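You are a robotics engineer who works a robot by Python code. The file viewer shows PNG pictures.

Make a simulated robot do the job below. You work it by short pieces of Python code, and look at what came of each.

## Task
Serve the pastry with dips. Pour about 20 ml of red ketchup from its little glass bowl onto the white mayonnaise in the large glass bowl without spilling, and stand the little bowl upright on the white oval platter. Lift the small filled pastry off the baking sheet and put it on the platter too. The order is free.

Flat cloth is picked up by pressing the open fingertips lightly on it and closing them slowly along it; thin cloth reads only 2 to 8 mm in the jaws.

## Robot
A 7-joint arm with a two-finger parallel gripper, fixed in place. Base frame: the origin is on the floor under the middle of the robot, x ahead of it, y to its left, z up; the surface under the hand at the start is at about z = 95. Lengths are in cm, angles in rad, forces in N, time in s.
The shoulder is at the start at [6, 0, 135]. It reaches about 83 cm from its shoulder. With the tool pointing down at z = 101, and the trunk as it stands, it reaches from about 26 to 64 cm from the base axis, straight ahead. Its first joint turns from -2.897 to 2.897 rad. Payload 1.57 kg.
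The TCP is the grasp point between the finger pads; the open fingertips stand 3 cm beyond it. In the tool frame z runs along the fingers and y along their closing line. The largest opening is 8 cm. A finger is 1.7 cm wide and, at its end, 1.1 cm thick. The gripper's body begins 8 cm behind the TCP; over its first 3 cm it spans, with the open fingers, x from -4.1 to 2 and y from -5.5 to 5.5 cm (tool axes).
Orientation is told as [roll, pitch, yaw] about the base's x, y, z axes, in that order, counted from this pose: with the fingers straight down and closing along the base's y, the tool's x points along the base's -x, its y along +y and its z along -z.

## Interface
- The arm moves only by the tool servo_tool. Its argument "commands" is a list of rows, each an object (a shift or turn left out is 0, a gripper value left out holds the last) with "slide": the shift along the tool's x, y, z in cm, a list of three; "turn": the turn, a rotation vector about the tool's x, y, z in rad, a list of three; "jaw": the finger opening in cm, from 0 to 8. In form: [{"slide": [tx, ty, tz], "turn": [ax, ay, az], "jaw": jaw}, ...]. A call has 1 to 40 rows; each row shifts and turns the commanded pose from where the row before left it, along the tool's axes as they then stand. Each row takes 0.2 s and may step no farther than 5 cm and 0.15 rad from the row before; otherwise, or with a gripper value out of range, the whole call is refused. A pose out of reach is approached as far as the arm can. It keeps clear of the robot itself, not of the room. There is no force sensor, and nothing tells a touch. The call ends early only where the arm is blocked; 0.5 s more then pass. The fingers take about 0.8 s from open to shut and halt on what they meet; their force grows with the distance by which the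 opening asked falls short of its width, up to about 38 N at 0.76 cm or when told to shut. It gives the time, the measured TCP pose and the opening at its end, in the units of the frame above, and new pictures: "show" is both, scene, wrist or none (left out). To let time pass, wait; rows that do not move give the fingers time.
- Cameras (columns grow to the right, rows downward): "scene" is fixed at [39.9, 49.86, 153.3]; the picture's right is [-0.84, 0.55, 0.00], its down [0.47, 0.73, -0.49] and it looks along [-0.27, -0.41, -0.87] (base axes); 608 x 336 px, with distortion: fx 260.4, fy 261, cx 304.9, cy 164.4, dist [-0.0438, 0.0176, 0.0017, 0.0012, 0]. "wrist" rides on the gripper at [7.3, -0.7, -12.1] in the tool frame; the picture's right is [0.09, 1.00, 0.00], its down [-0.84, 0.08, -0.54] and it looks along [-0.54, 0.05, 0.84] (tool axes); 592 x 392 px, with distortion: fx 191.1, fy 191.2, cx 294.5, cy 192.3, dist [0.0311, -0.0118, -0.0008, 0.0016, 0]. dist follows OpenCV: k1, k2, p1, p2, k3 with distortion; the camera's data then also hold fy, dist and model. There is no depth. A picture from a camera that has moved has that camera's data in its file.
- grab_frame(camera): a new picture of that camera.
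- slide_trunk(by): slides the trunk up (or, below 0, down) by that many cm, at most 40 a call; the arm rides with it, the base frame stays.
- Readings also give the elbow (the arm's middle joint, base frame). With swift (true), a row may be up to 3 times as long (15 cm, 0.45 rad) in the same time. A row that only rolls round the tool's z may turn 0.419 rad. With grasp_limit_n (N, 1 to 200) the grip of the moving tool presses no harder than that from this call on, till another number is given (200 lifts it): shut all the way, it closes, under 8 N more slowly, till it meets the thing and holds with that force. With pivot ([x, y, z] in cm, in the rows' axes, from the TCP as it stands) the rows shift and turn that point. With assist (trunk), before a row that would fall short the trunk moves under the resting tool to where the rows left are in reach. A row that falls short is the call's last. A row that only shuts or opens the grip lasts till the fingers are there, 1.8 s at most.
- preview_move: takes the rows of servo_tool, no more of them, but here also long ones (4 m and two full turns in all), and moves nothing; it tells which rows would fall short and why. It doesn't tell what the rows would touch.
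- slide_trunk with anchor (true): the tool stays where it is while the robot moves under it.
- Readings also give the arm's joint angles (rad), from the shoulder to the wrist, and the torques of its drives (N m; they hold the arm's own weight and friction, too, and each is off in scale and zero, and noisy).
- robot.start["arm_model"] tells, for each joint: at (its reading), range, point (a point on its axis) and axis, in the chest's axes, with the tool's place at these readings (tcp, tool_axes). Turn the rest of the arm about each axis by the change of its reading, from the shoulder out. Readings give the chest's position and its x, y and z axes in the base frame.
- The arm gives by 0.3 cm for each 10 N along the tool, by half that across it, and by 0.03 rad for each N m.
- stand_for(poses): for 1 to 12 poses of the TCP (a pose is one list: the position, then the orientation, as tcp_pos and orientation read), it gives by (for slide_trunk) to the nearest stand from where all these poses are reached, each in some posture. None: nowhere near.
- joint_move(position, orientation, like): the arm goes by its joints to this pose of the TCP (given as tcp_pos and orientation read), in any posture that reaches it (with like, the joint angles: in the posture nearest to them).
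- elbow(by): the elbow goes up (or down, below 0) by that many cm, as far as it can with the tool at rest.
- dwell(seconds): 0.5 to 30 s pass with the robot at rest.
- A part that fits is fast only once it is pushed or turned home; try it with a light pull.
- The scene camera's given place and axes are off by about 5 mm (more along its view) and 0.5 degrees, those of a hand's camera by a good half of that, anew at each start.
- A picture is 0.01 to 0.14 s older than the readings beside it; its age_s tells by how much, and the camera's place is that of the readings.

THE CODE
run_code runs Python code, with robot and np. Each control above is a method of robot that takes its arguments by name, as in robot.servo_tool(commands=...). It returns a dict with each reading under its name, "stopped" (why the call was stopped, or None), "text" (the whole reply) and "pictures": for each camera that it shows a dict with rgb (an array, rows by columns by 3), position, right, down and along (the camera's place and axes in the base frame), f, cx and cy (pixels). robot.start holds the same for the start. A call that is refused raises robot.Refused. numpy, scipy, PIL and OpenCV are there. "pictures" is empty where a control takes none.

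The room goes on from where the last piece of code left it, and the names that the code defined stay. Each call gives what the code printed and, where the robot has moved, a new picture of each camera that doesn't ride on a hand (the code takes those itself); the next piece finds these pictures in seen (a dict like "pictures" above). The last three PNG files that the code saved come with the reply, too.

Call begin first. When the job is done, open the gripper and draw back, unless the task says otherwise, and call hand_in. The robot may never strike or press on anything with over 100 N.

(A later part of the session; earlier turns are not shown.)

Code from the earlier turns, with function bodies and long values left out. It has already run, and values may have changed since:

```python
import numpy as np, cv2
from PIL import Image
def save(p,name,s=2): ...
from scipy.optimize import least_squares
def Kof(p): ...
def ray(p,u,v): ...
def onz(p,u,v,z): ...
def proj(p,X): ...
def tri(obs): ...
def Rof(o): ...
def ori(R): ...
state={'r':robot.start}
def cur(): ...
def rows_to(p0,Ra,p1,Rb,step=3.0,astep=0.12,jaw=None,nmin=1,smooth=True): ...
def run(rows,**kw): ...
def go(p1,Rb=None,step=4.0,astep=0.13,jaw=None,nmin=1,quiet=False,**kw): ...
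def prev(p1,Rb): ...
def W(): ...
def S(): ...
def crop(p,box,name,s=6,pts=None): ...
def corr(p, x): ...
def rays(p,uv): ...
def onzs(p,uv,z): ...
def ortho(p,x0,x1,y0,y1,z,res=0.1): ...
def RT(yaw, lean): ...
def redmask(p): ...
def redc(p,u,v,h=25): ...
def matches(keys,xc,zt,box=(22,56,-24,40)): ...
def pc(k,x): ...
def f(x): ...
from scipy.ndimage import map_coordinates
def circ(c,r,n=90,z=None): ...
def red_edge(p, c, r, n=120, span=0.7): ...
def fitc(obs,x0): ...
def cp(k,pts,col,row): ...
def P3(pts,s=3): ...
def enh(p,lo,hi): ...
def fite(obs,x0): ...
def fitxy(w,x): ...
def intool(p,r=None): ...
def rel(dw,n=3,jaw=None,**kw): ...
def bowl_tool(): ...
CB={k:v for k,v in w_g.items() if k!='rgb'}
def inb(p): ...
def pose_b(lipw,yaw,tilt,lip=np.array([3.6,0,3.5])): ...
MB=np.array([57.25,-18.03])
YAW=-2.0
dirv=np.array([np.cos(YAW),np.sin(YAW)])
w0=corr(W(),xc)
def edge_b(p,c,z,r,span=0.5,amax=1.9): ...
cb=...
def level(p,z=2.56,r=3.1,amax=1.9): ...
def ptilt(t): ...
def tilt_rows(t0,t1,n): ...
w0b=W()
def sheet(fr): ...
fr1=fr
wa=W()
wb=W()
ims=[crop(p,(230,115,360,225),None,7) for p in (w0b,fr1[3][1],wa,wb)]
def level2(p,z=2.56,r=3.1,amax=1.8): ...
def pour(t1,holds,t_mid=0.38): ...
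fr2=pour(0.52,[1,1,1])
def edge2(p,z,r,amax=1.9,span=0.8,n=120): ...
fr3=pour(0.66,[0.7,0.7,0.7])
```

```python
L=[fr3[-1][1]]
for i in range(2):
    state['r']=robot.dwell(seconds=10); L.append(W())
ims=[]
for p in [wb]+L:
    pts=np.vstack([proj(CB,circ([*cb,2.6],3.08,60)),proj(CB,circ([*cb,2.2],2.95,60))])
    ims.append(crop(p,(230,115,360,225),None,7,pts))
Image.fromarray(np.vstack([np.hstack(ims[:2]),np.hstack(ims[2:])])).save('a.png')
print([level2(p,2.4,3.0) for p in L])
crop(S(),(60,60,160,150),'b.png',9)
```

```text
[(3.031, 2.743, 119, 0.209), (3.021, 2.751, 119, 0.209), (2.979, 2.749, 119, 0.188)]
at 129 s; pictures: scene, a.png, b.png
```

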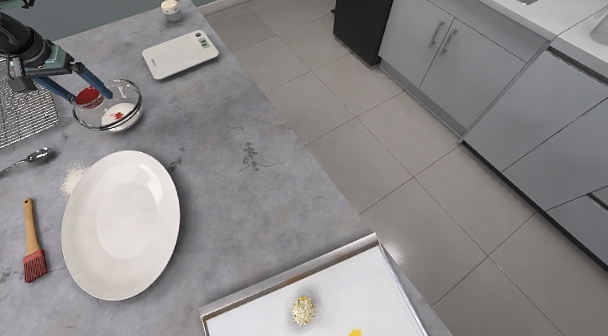

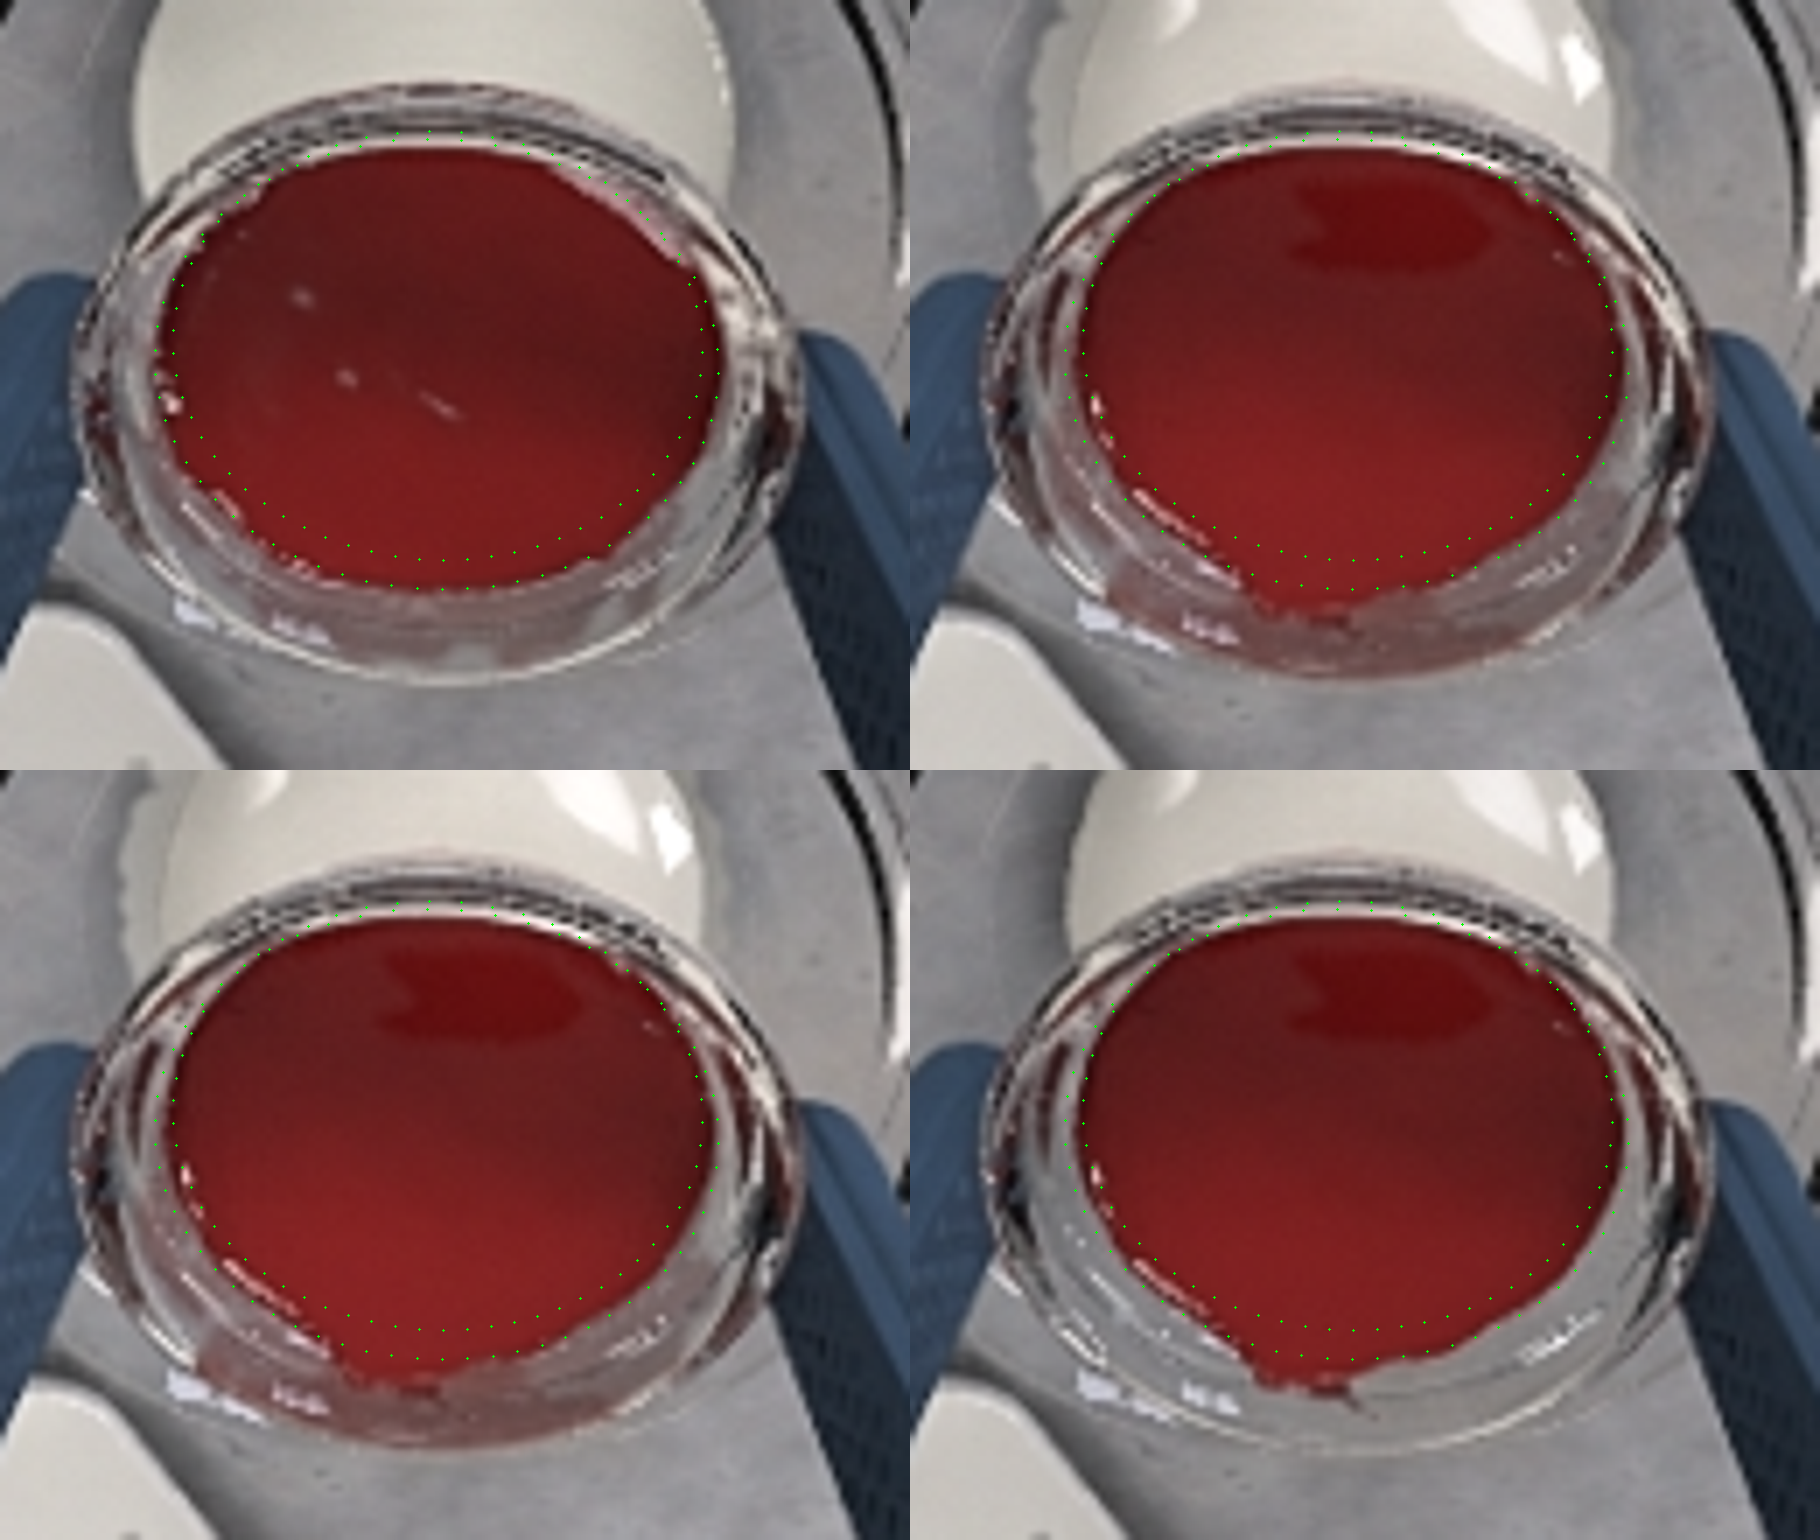

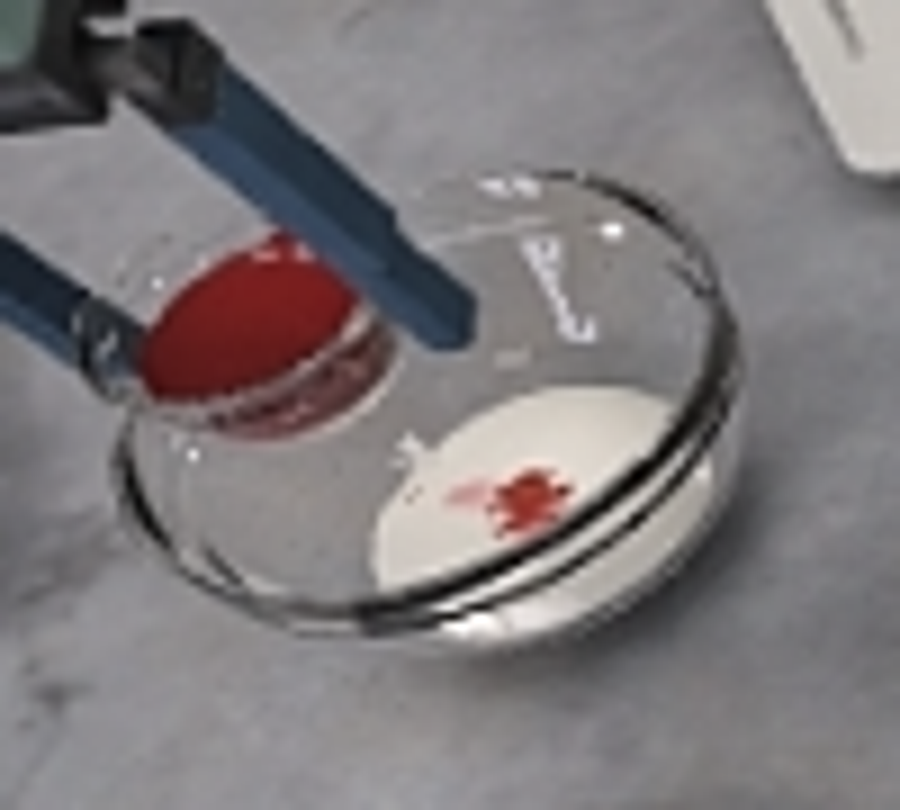

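```python
def ptilt(t): return pose_b([*(MB+0.8*dirv),108.2-(6.8*t if t>0 else 5*t)],YAW,t)
go(*ptilt(0),nmin=5)
def pour(t1,holds,back=-0.25):
    fr=[]
    def snap(): fr.append((state['r']['time'],W(),S()))
    run(tilt_rows(0,t1,14)); snap(); print(state['r']['orientation'],state['r']['tcp_pos'],state['r']['opening'])
    for h in holds:
        state['r']=robot.dwell(seconds=h); snap()
    run(tilt_rows(t1,0,10)); snap()
    run(tilt_rows(0,back,5)+[{}]*10+tilt_rows(back,0,5))
    state['r']=robot.dwell(seconds=4.0); snap()
    sheet(fr); return fr
fr4=pour(0.78,[0.7,0.7,0.7])
def gauge(ps_,name='c.png',lv=((2.6,3.08),(2.2,2.95),(1.8,2.78))):
    pts=np.vstack([proj(CB,circ([*cb,z],r,60)) for z,r in lv])
    Image.fromarray(np.hstack([crop(p,(230,115,360,225),None,7,pts) for p in ps_])).save(name)
gauge([fr4[-2][1],fr4[-1][1]])
print(level2(fr4[-1][1],2.1,2.9))
```

```text
t 130.4 tcp [58.4, -15.48, 108.69] ori [-0.007, -0.195, -2.0] open 7.51 q [0.709, 1.567, -1.674, 1.002, -1.66, 1.616, -0.846] elbow [30.61, -16.7, 133.29]
[-0.011, 0.581, -2.005] [57.67, -16.62, 105.65] 7.51
[133.6, 134.3, 135.1, 135.8, 138.2, 146.6]
(2.388, 2.571, 118, 0.142)
at 147 s; pictures: scene, a.png, b.png, c.png
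```

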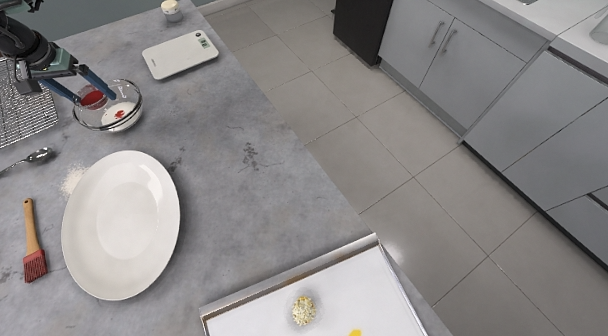

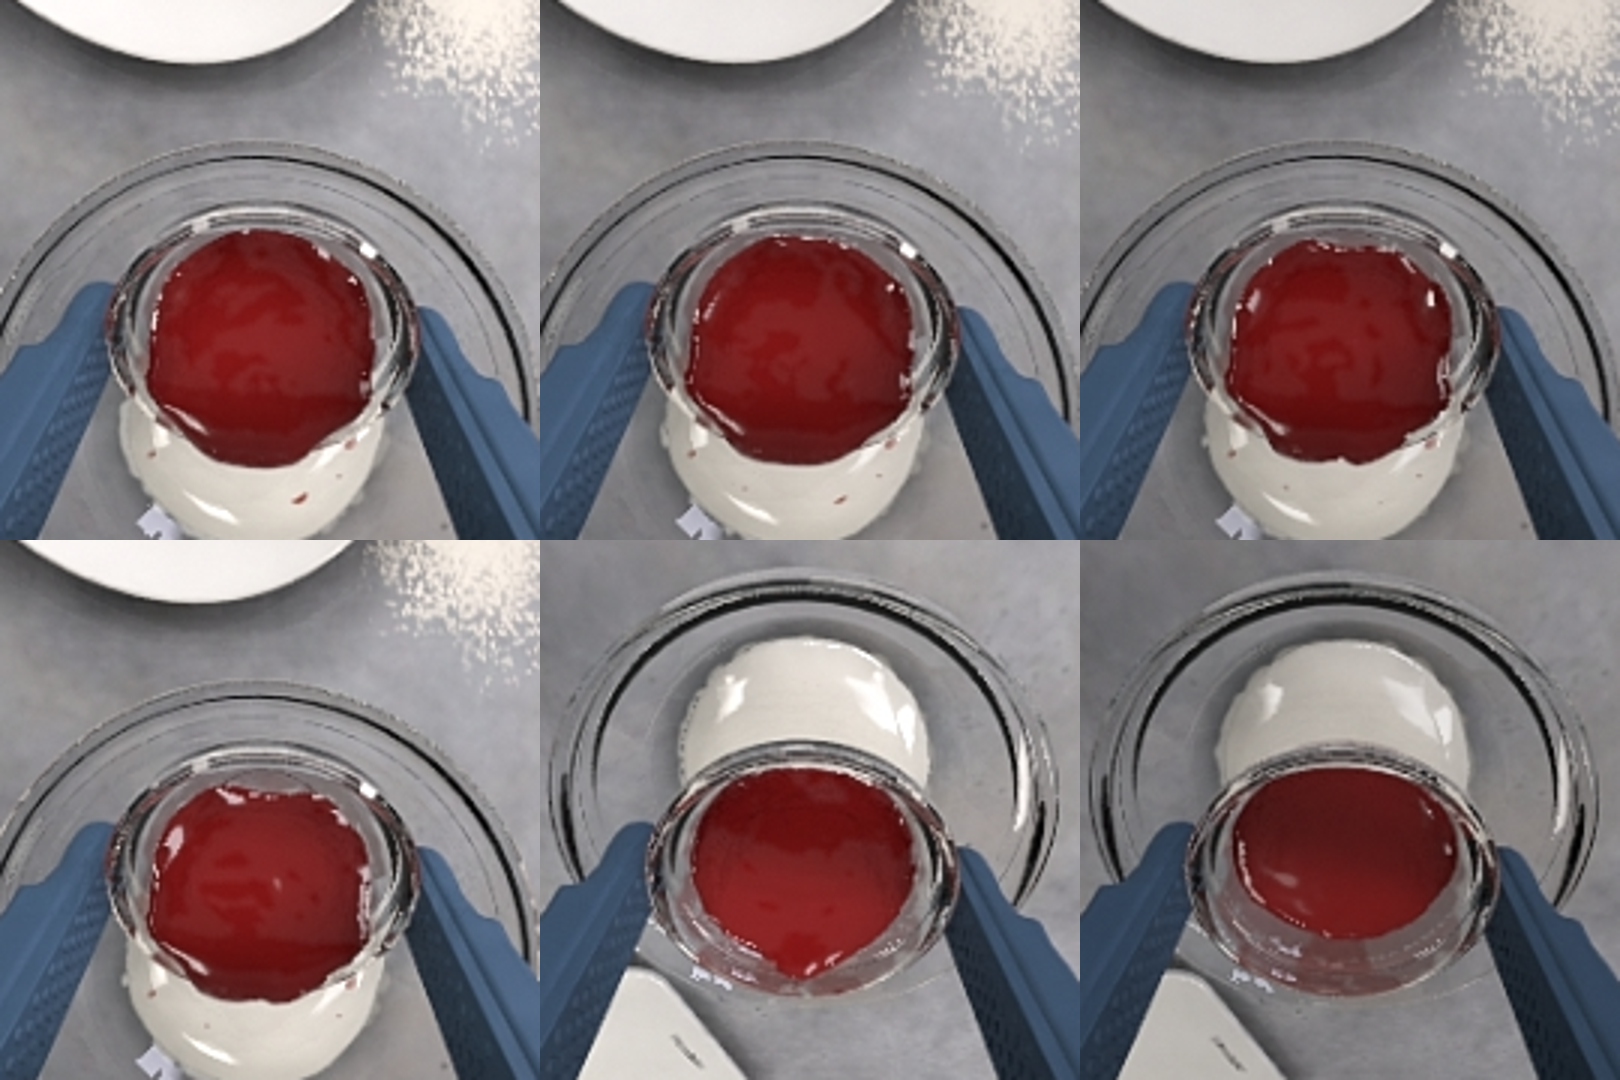

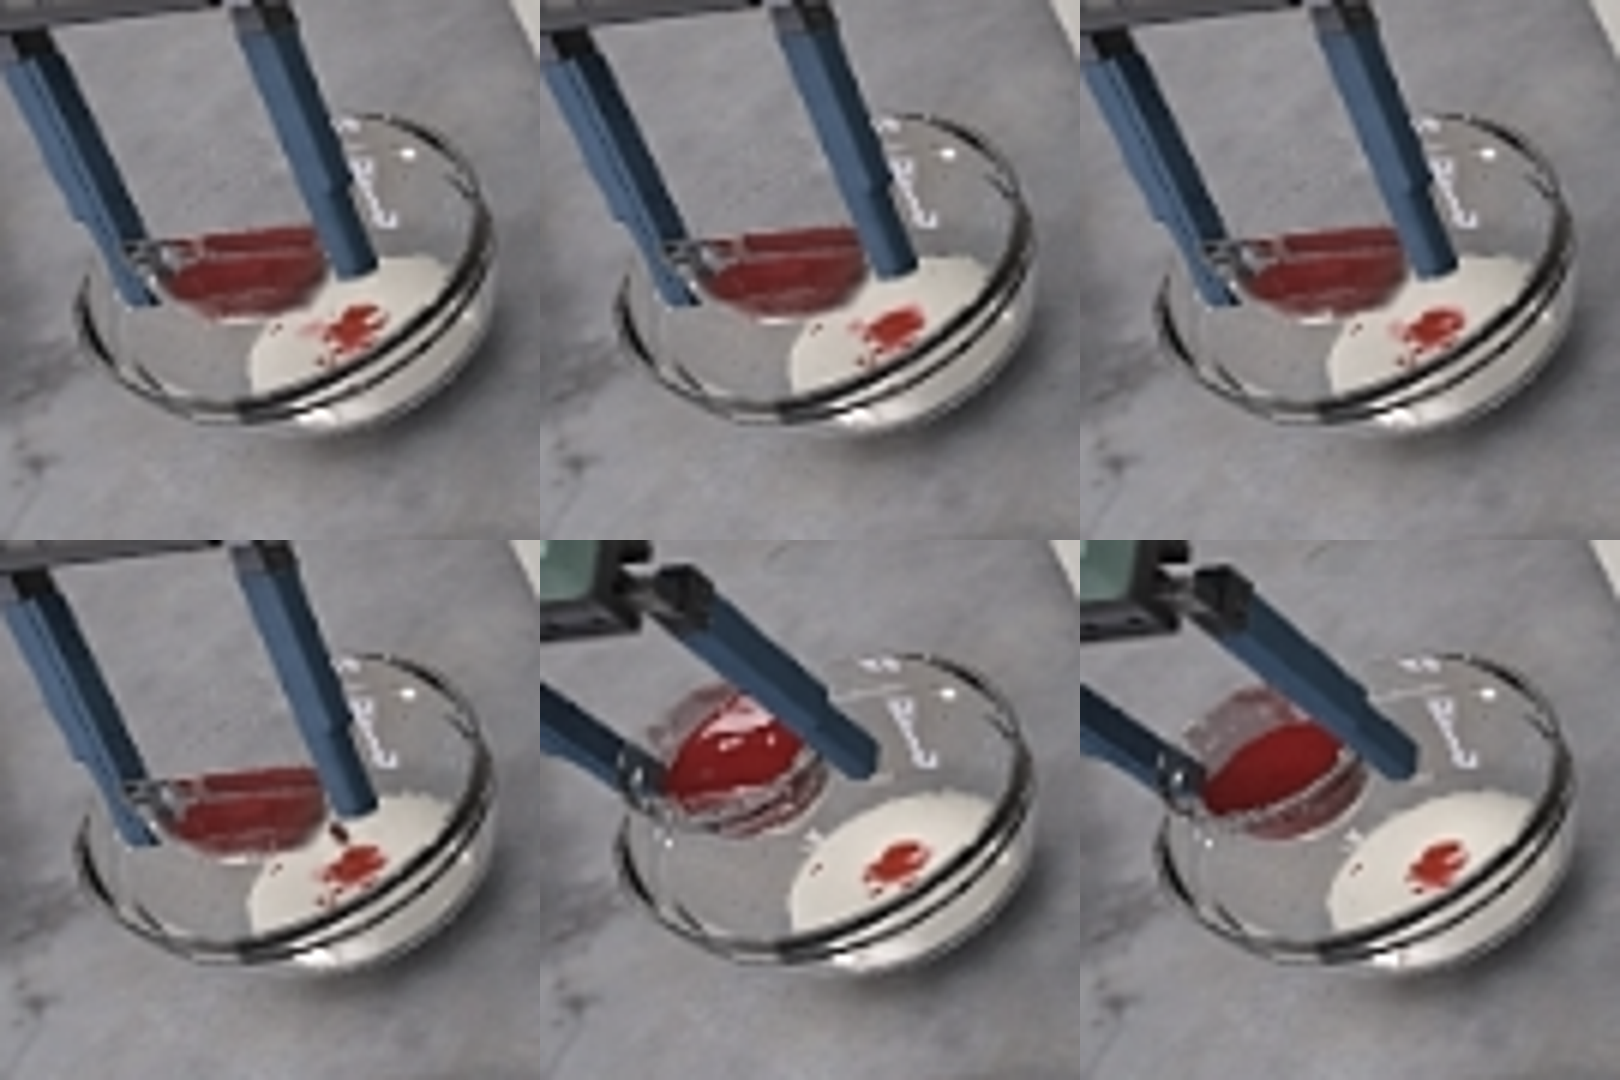

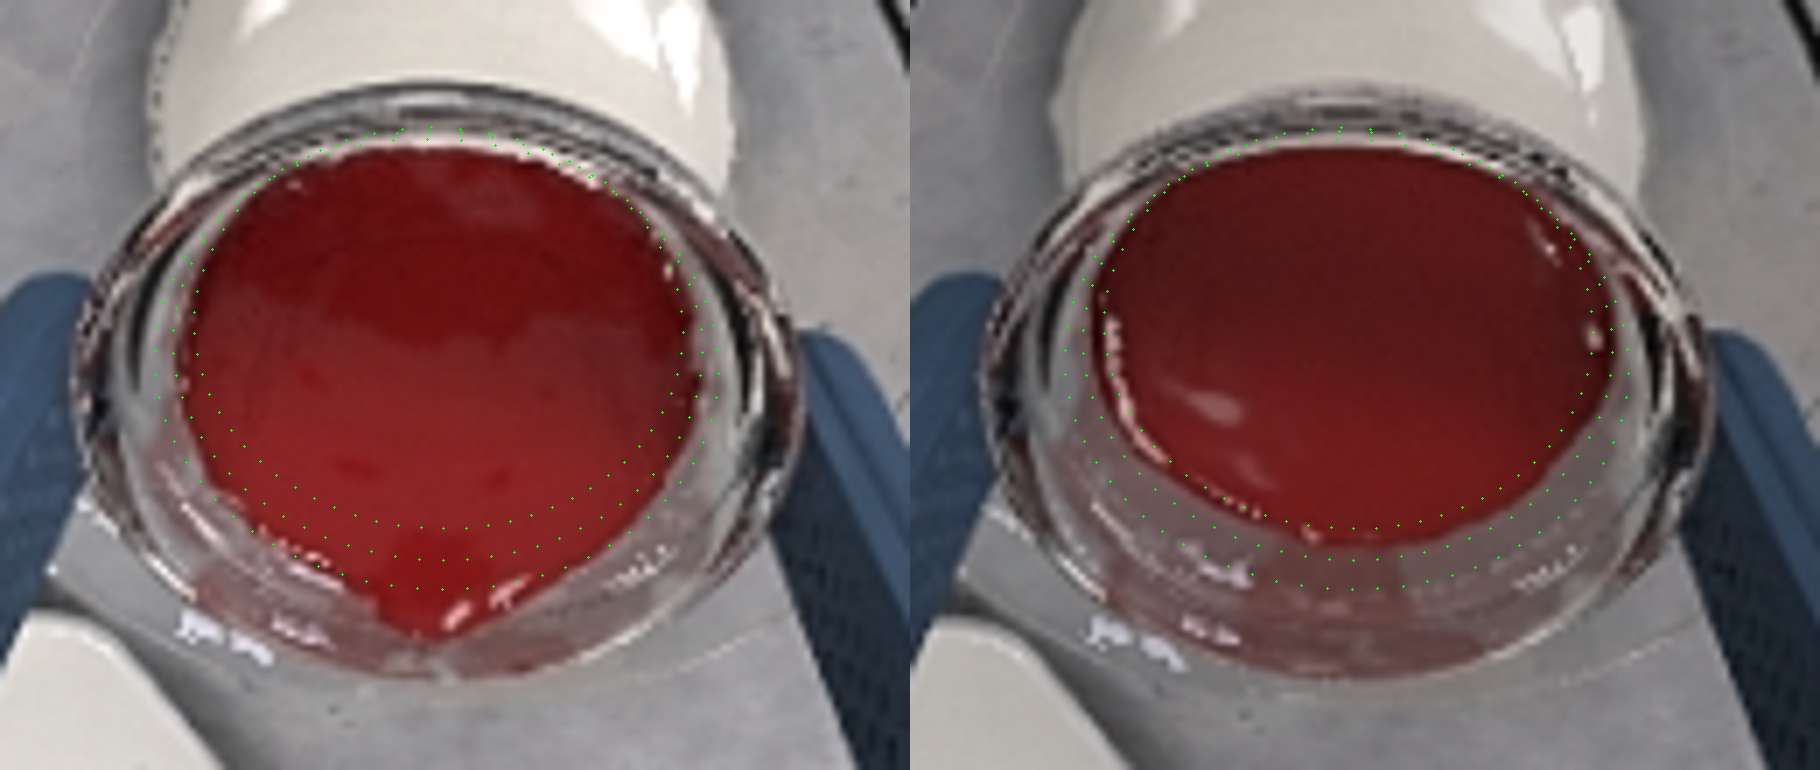

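```python
def edge2(p,z,r,amax=1.9,span=0.7,n=120):
    im=p['rgb'].astype(float); F=(im[...,0]-im[...,1])/(im[...,0]+im[...,1]+1)
    rs=np.linspace(r-span,r+span,71); pts=[]
    for th in np.linspace(-amax,amax,n):
        uv=proj(CB,np.stack([cb[0]+rs*np.cos(th),cb[1]+rs*np.sin(th),np.full(len(rs),z)],1))
        g=map_coordinates(F,[uv[:,1],uv[:,0]],order=1); l=map_coordinates(im[...,1],[uv[:,1],uv[:,0]],order=1)
        ok=np.nonzero(g>0.3)[0]
        if len(ok)==0 or ok[-1]>=len(rs)-2: continue
        j=ok[-1]+1
        if l[max(0,j-5):j+8].max()>170: continue
        t=(g[j-1]-0.3)/(g[j-1]-g[j]); pts.append(uv[j-1]+t*(uv[j]-uv[j-1]))
    return np.array(pts)
wA=W()
run(tilt_rows(0,0.2,5)+[{}]*8+tilt_rows(0.2,0,5)); state['r']=robot.dwell(seconds=5.0); wB=W()
ims=[]
for p,z,r in [(w0b,2.6,3.05),(wb,2.6,3.05),(fr2[-1][1],2.6,3.05),(fr4[-1][1],2,2.85),(wA,2,2.85),(wB,2,2.85)]:
    lv=level2(p,z,r,amax=1.75); print(lv)
    im=crop(p,(240,120,350,220),None,5,edge2(p,lv[0],lv[1],1.75)); ims.append(im)
Image.fromarray(np.vstack([np.hstack(ims[:3]),np.hstack(ims[3:])])).save('a.png')
crop(S(),(60,60,160,150),'b.png',9)
```

```text
(2.596, 3.054, 115, 0.053)
(2.712, 3.039, 119, 0.065)
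(2.56, 3.084, 116, 0.053)
(1.999, 2.915, 120, 0.084)
(1.993, 2.916, 120, 0.083)
(2.279, 2.862, 119, 0.088)
at 156 s; pictures: scene, a.png, b.png
```

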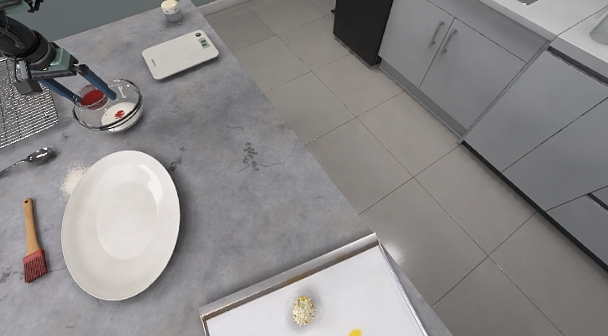

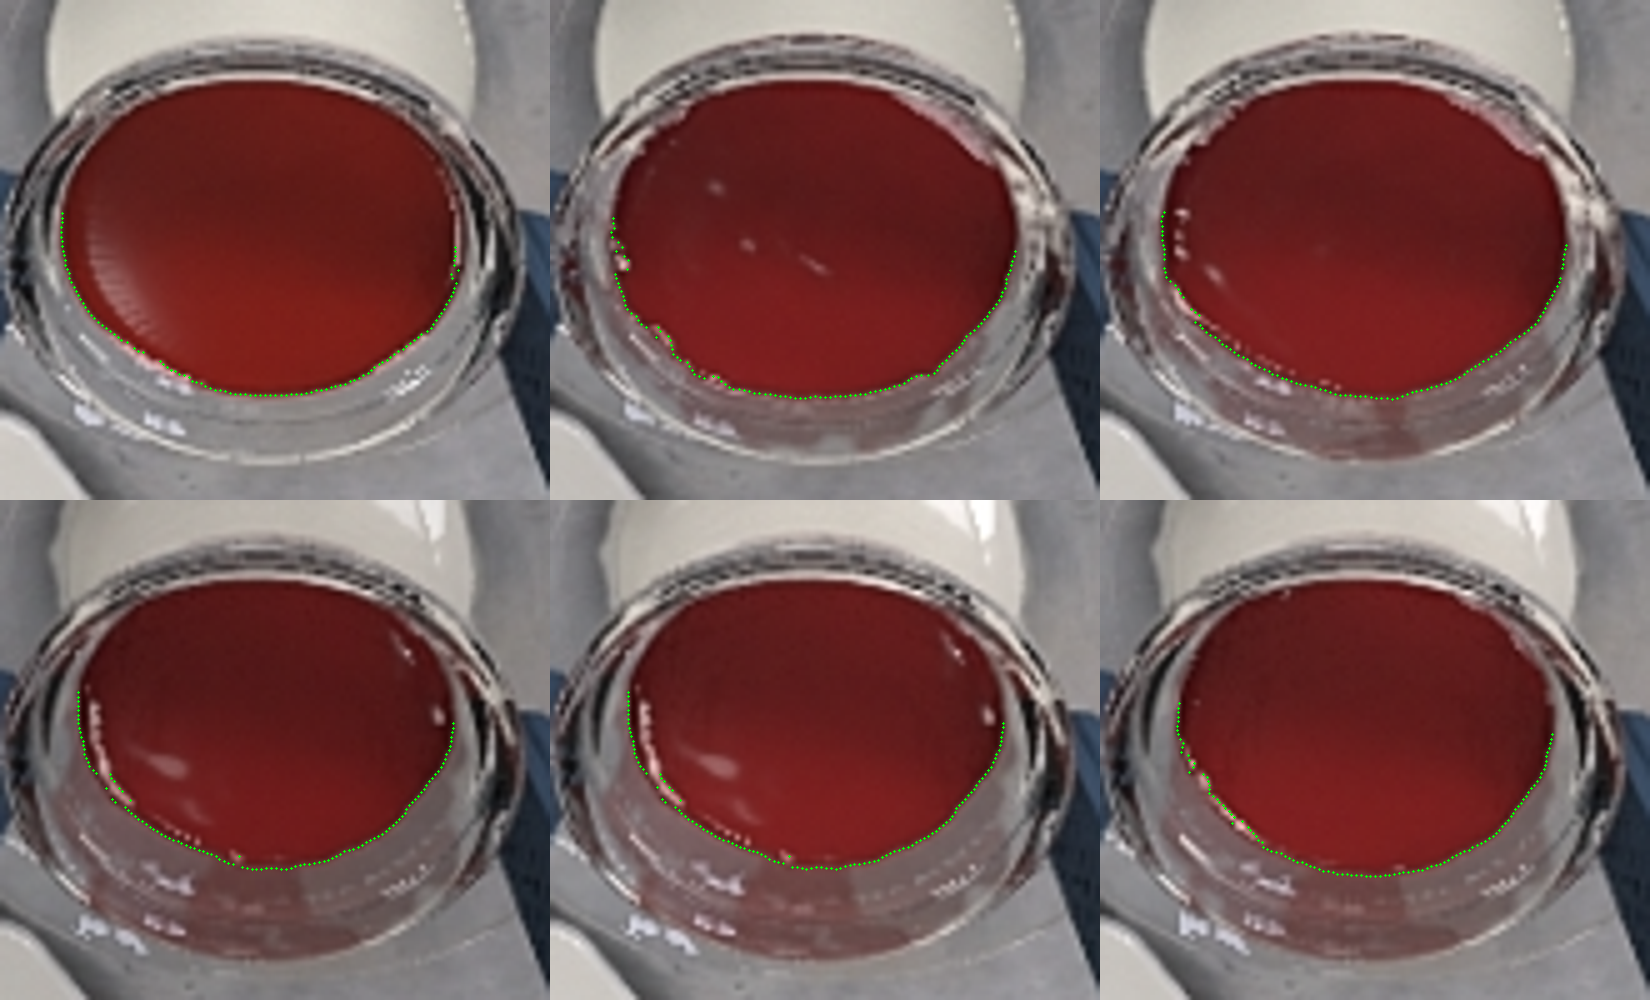

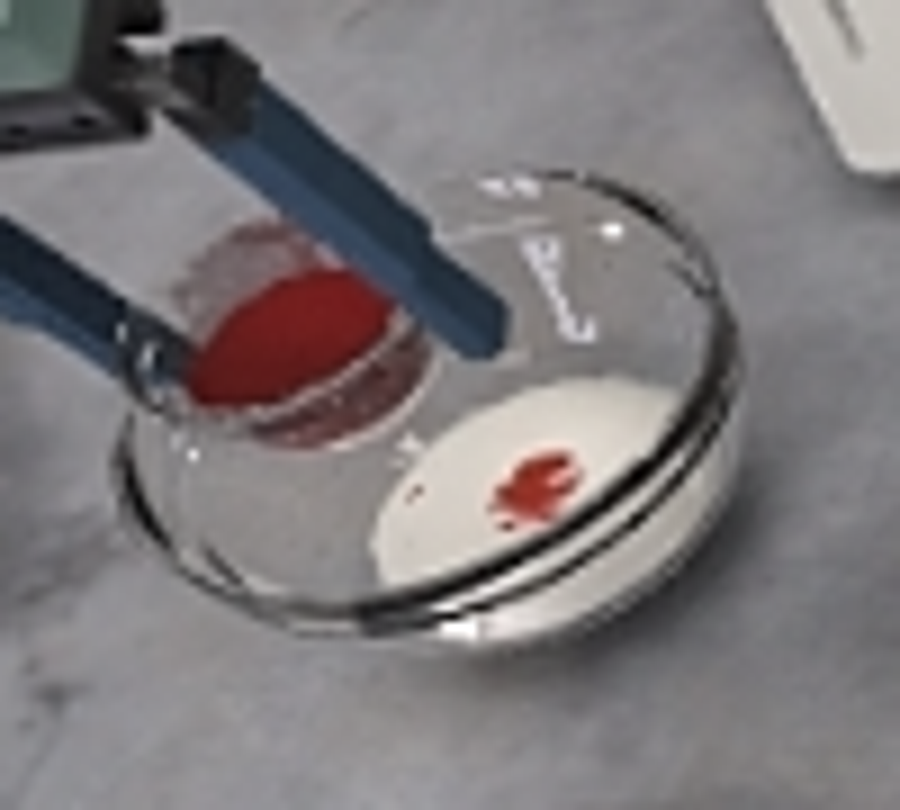

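```python
def wall(z,k=0.35,q=0.08): return 3.07-k*(2.6-z)-q*(2.6-z)**2
def contact(p,z0,k=0.35,q=0.08):
    uv=edge2(p,z0,wall(z0,k,q),1.75); out=[]
    zs=np.linspace(z0-0.9,z0+0.9,181)
    D=rays(CB,uv);o=CB['position']
    for d in D:
        P=o+d*((zs-o[2])/d[2])[:,None]; e=np.hypot(P[:,0]-cb[0],P[:,1]-cb[1])-wall(zs,k,q)
        j=np.nonzero((e[:-1]>0)&(e[1:]<=0))[0]
        if len(j): j=j[0]; out.append((np.arctan2(P[j,1]-cb[1],P[j,0]-cb[0]),zs[j]))
    out=np.array(out); a,z=out.T
    return [round(float(np.median(z[(np.abs(a)>=lo)&(np.abs(a)<hi)])),2) for lo,hi in ((0,.4),(.4,.8),(.8,1.2),(1.2,1.6))]
for n,p,z in [('static',w0b,2.6),('fwd',wb,2.6),('fwd2',fr2[-1][1],2.6),('back',wA,2.1),('fwd',wB,2.1)]: print(n,contact(p,z))
fr5=pour(0.87,[0.7,0.7,0.7])
wA2=fr5[-1][1]
run(tilt_rows(0,0.2,5)+[{}]*8+tilt_rows(0.2,0,5)); state['r']=robot.dwell(seconds=5.0); wB2=W()
for n,p in [('back',wA2),('fwd',wB2)]: print(n,contact(p,1.85),level2(p,1.85,2.75,1.75))
gauge([wA2,wB2],lv=[(z,wall(z)) for z in (2.6,2.2,1.8)])
```

```text
static [2.59, 2.56, 2.55, 2.59]
fwd [2.65, 2.66, 2.61, 2.61]
fwd2 [2.61, 2.54, 2.55, 2.64]
back [2.09, 1.99, 2.03, 2.1]
fwd [2.23, 2.19, 2.1, 2.17]
[-0.013, 0.672, -2.013] [57.47, -16.93, 105.36] 7.5
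[158.9, 159.6, 160.3, 161.1, 163.3, 171.6]
back [1.79, 1.82, 1.9, 1.96] (1.59, 2.955, 119, 0.076)
fwd [1.98, 1.95, 1.96, 1.98] (1.976, 2.82, 120, 0.05)
at 181 s; pictures: scene, a.png, b.png, c.png
```

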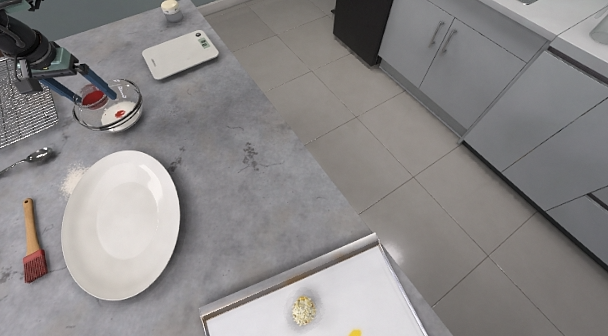

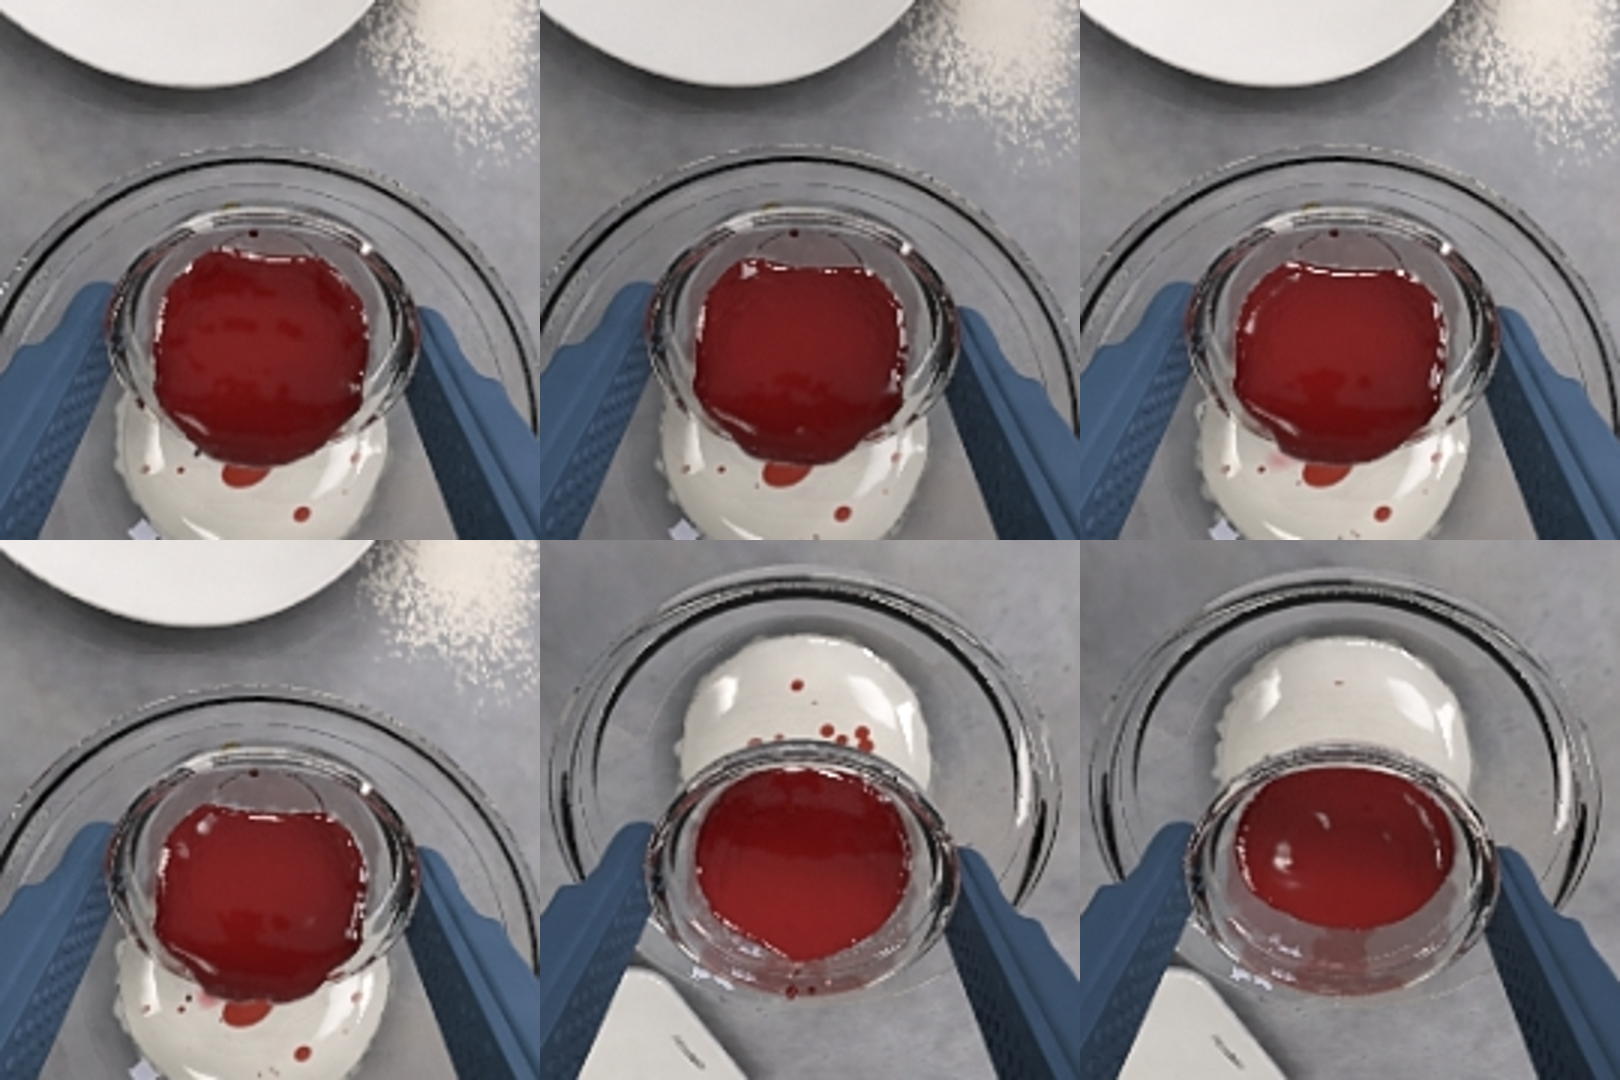

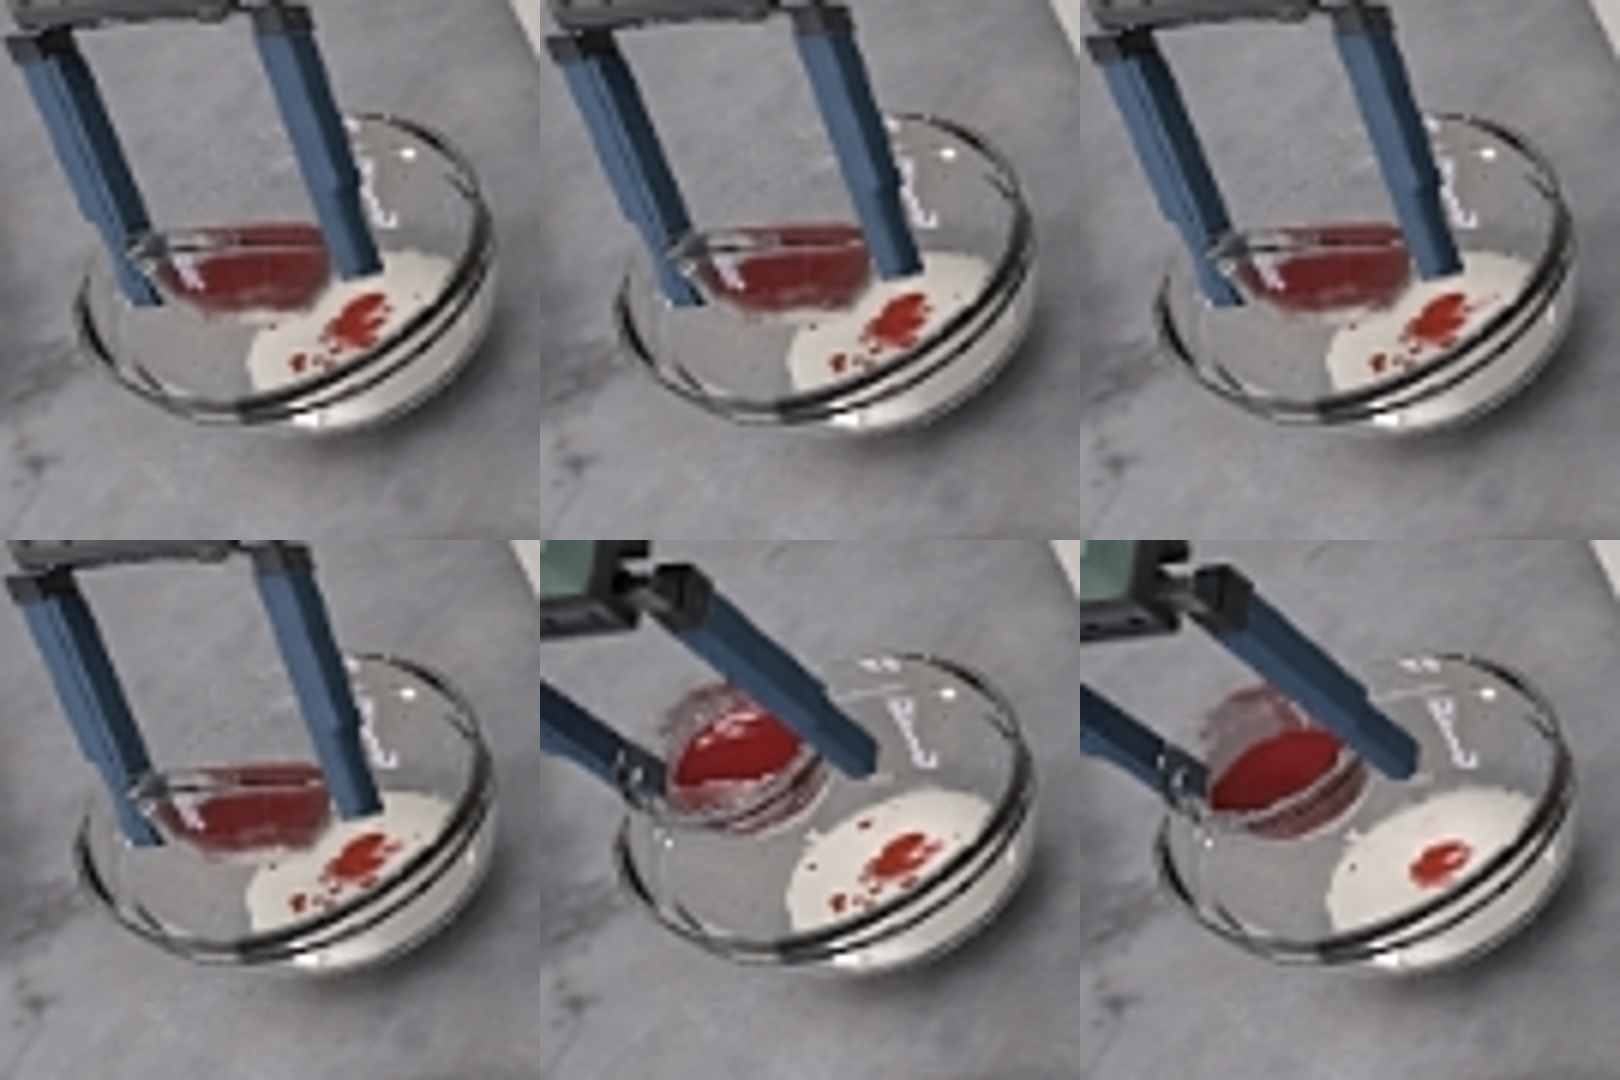

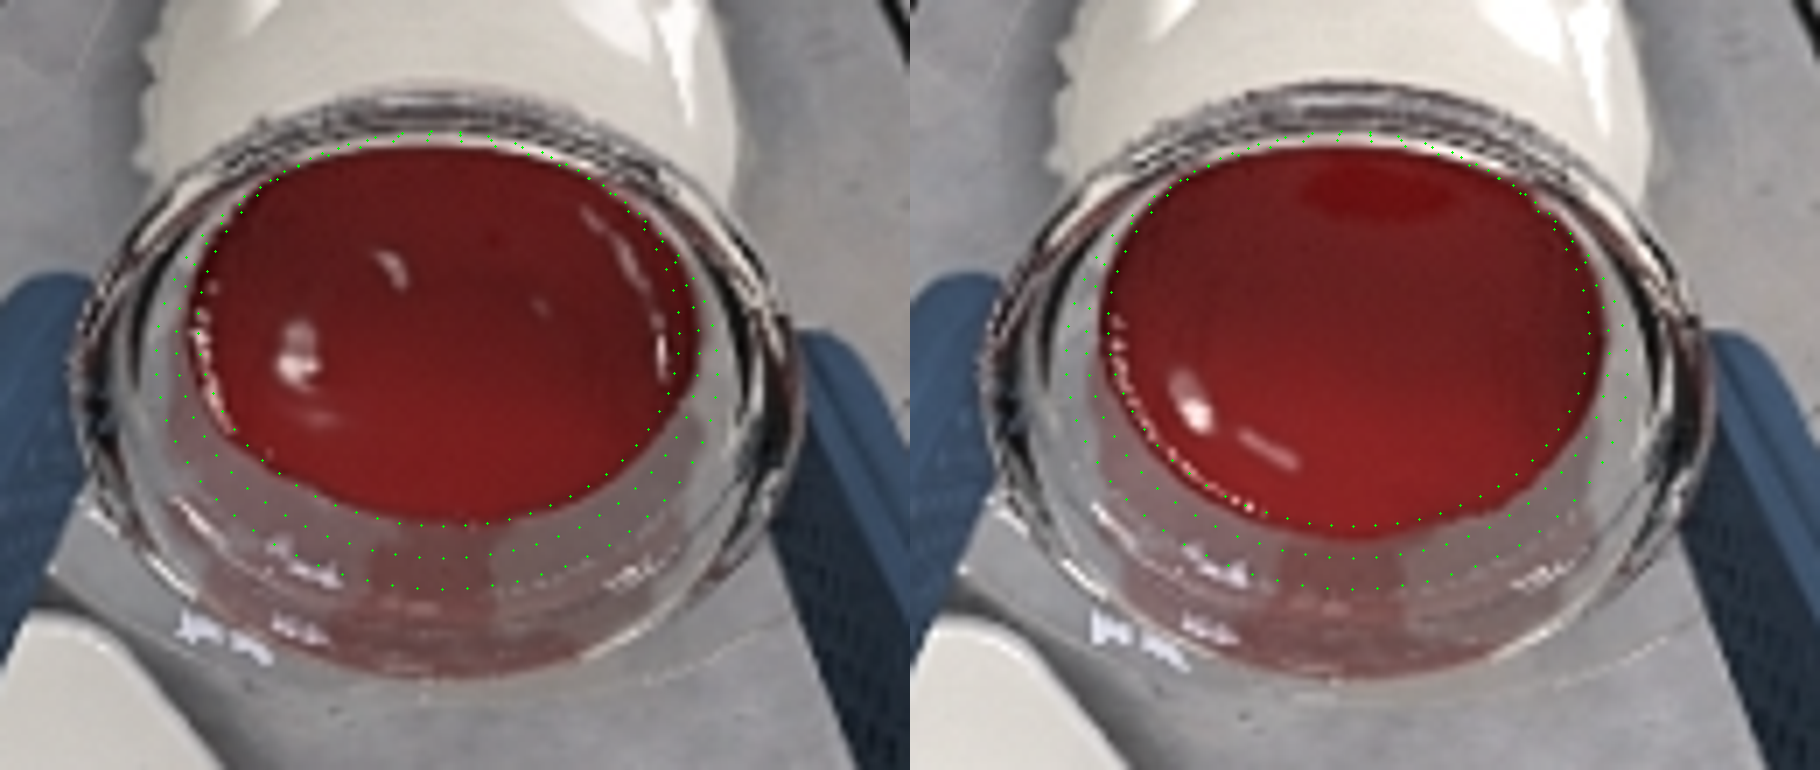

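```python
def vol(z0,z1):
    z=np.linspace(z1,z0,50); return float(np.pi*np.mean(wall(z)**2)*(z0-z1))
print('so far',vol(2.6,1.94))
fr6=pour(0.915,[0.7,0.7,0.7])
wA3=fr6[-1][1]
run(tilt_rows(0,0.2,5)+[{}]*8+tilt_rows(0.2,0,5)); state['r']=robot.dwell(seconds=5.0); wB3=W()
for n,p in [('back',wA3),('fwd',wB3)]:
    c=contact(p,1.8); print(n,c,level2(p,1.8,2.75,1.75),vol(2.6,np.mean(c)))
gauge([wA3,wB3],lv=[(z,wall(z)) for z in (2.6,2.2,1.8)])
```

```text
so far 17.968539902605606
[-0.012, 0.715, -2.009] [57.46, -17.13, 105.24] 7.5
[183.6, 184.3, 185.1, 185.8, 188.2, 196.6]
back [1.76, 1.63, 1.68, 1.78] (1.71, 2.725, 120, 0.072) 23.376786090709558
fwd [1.76, 1.63, 1.68, 1.77] (1.721, 2.718, 120, 0.072) 23.433845321451415
at 205 s; pictures: scene, a.png, b.png, c.png
```

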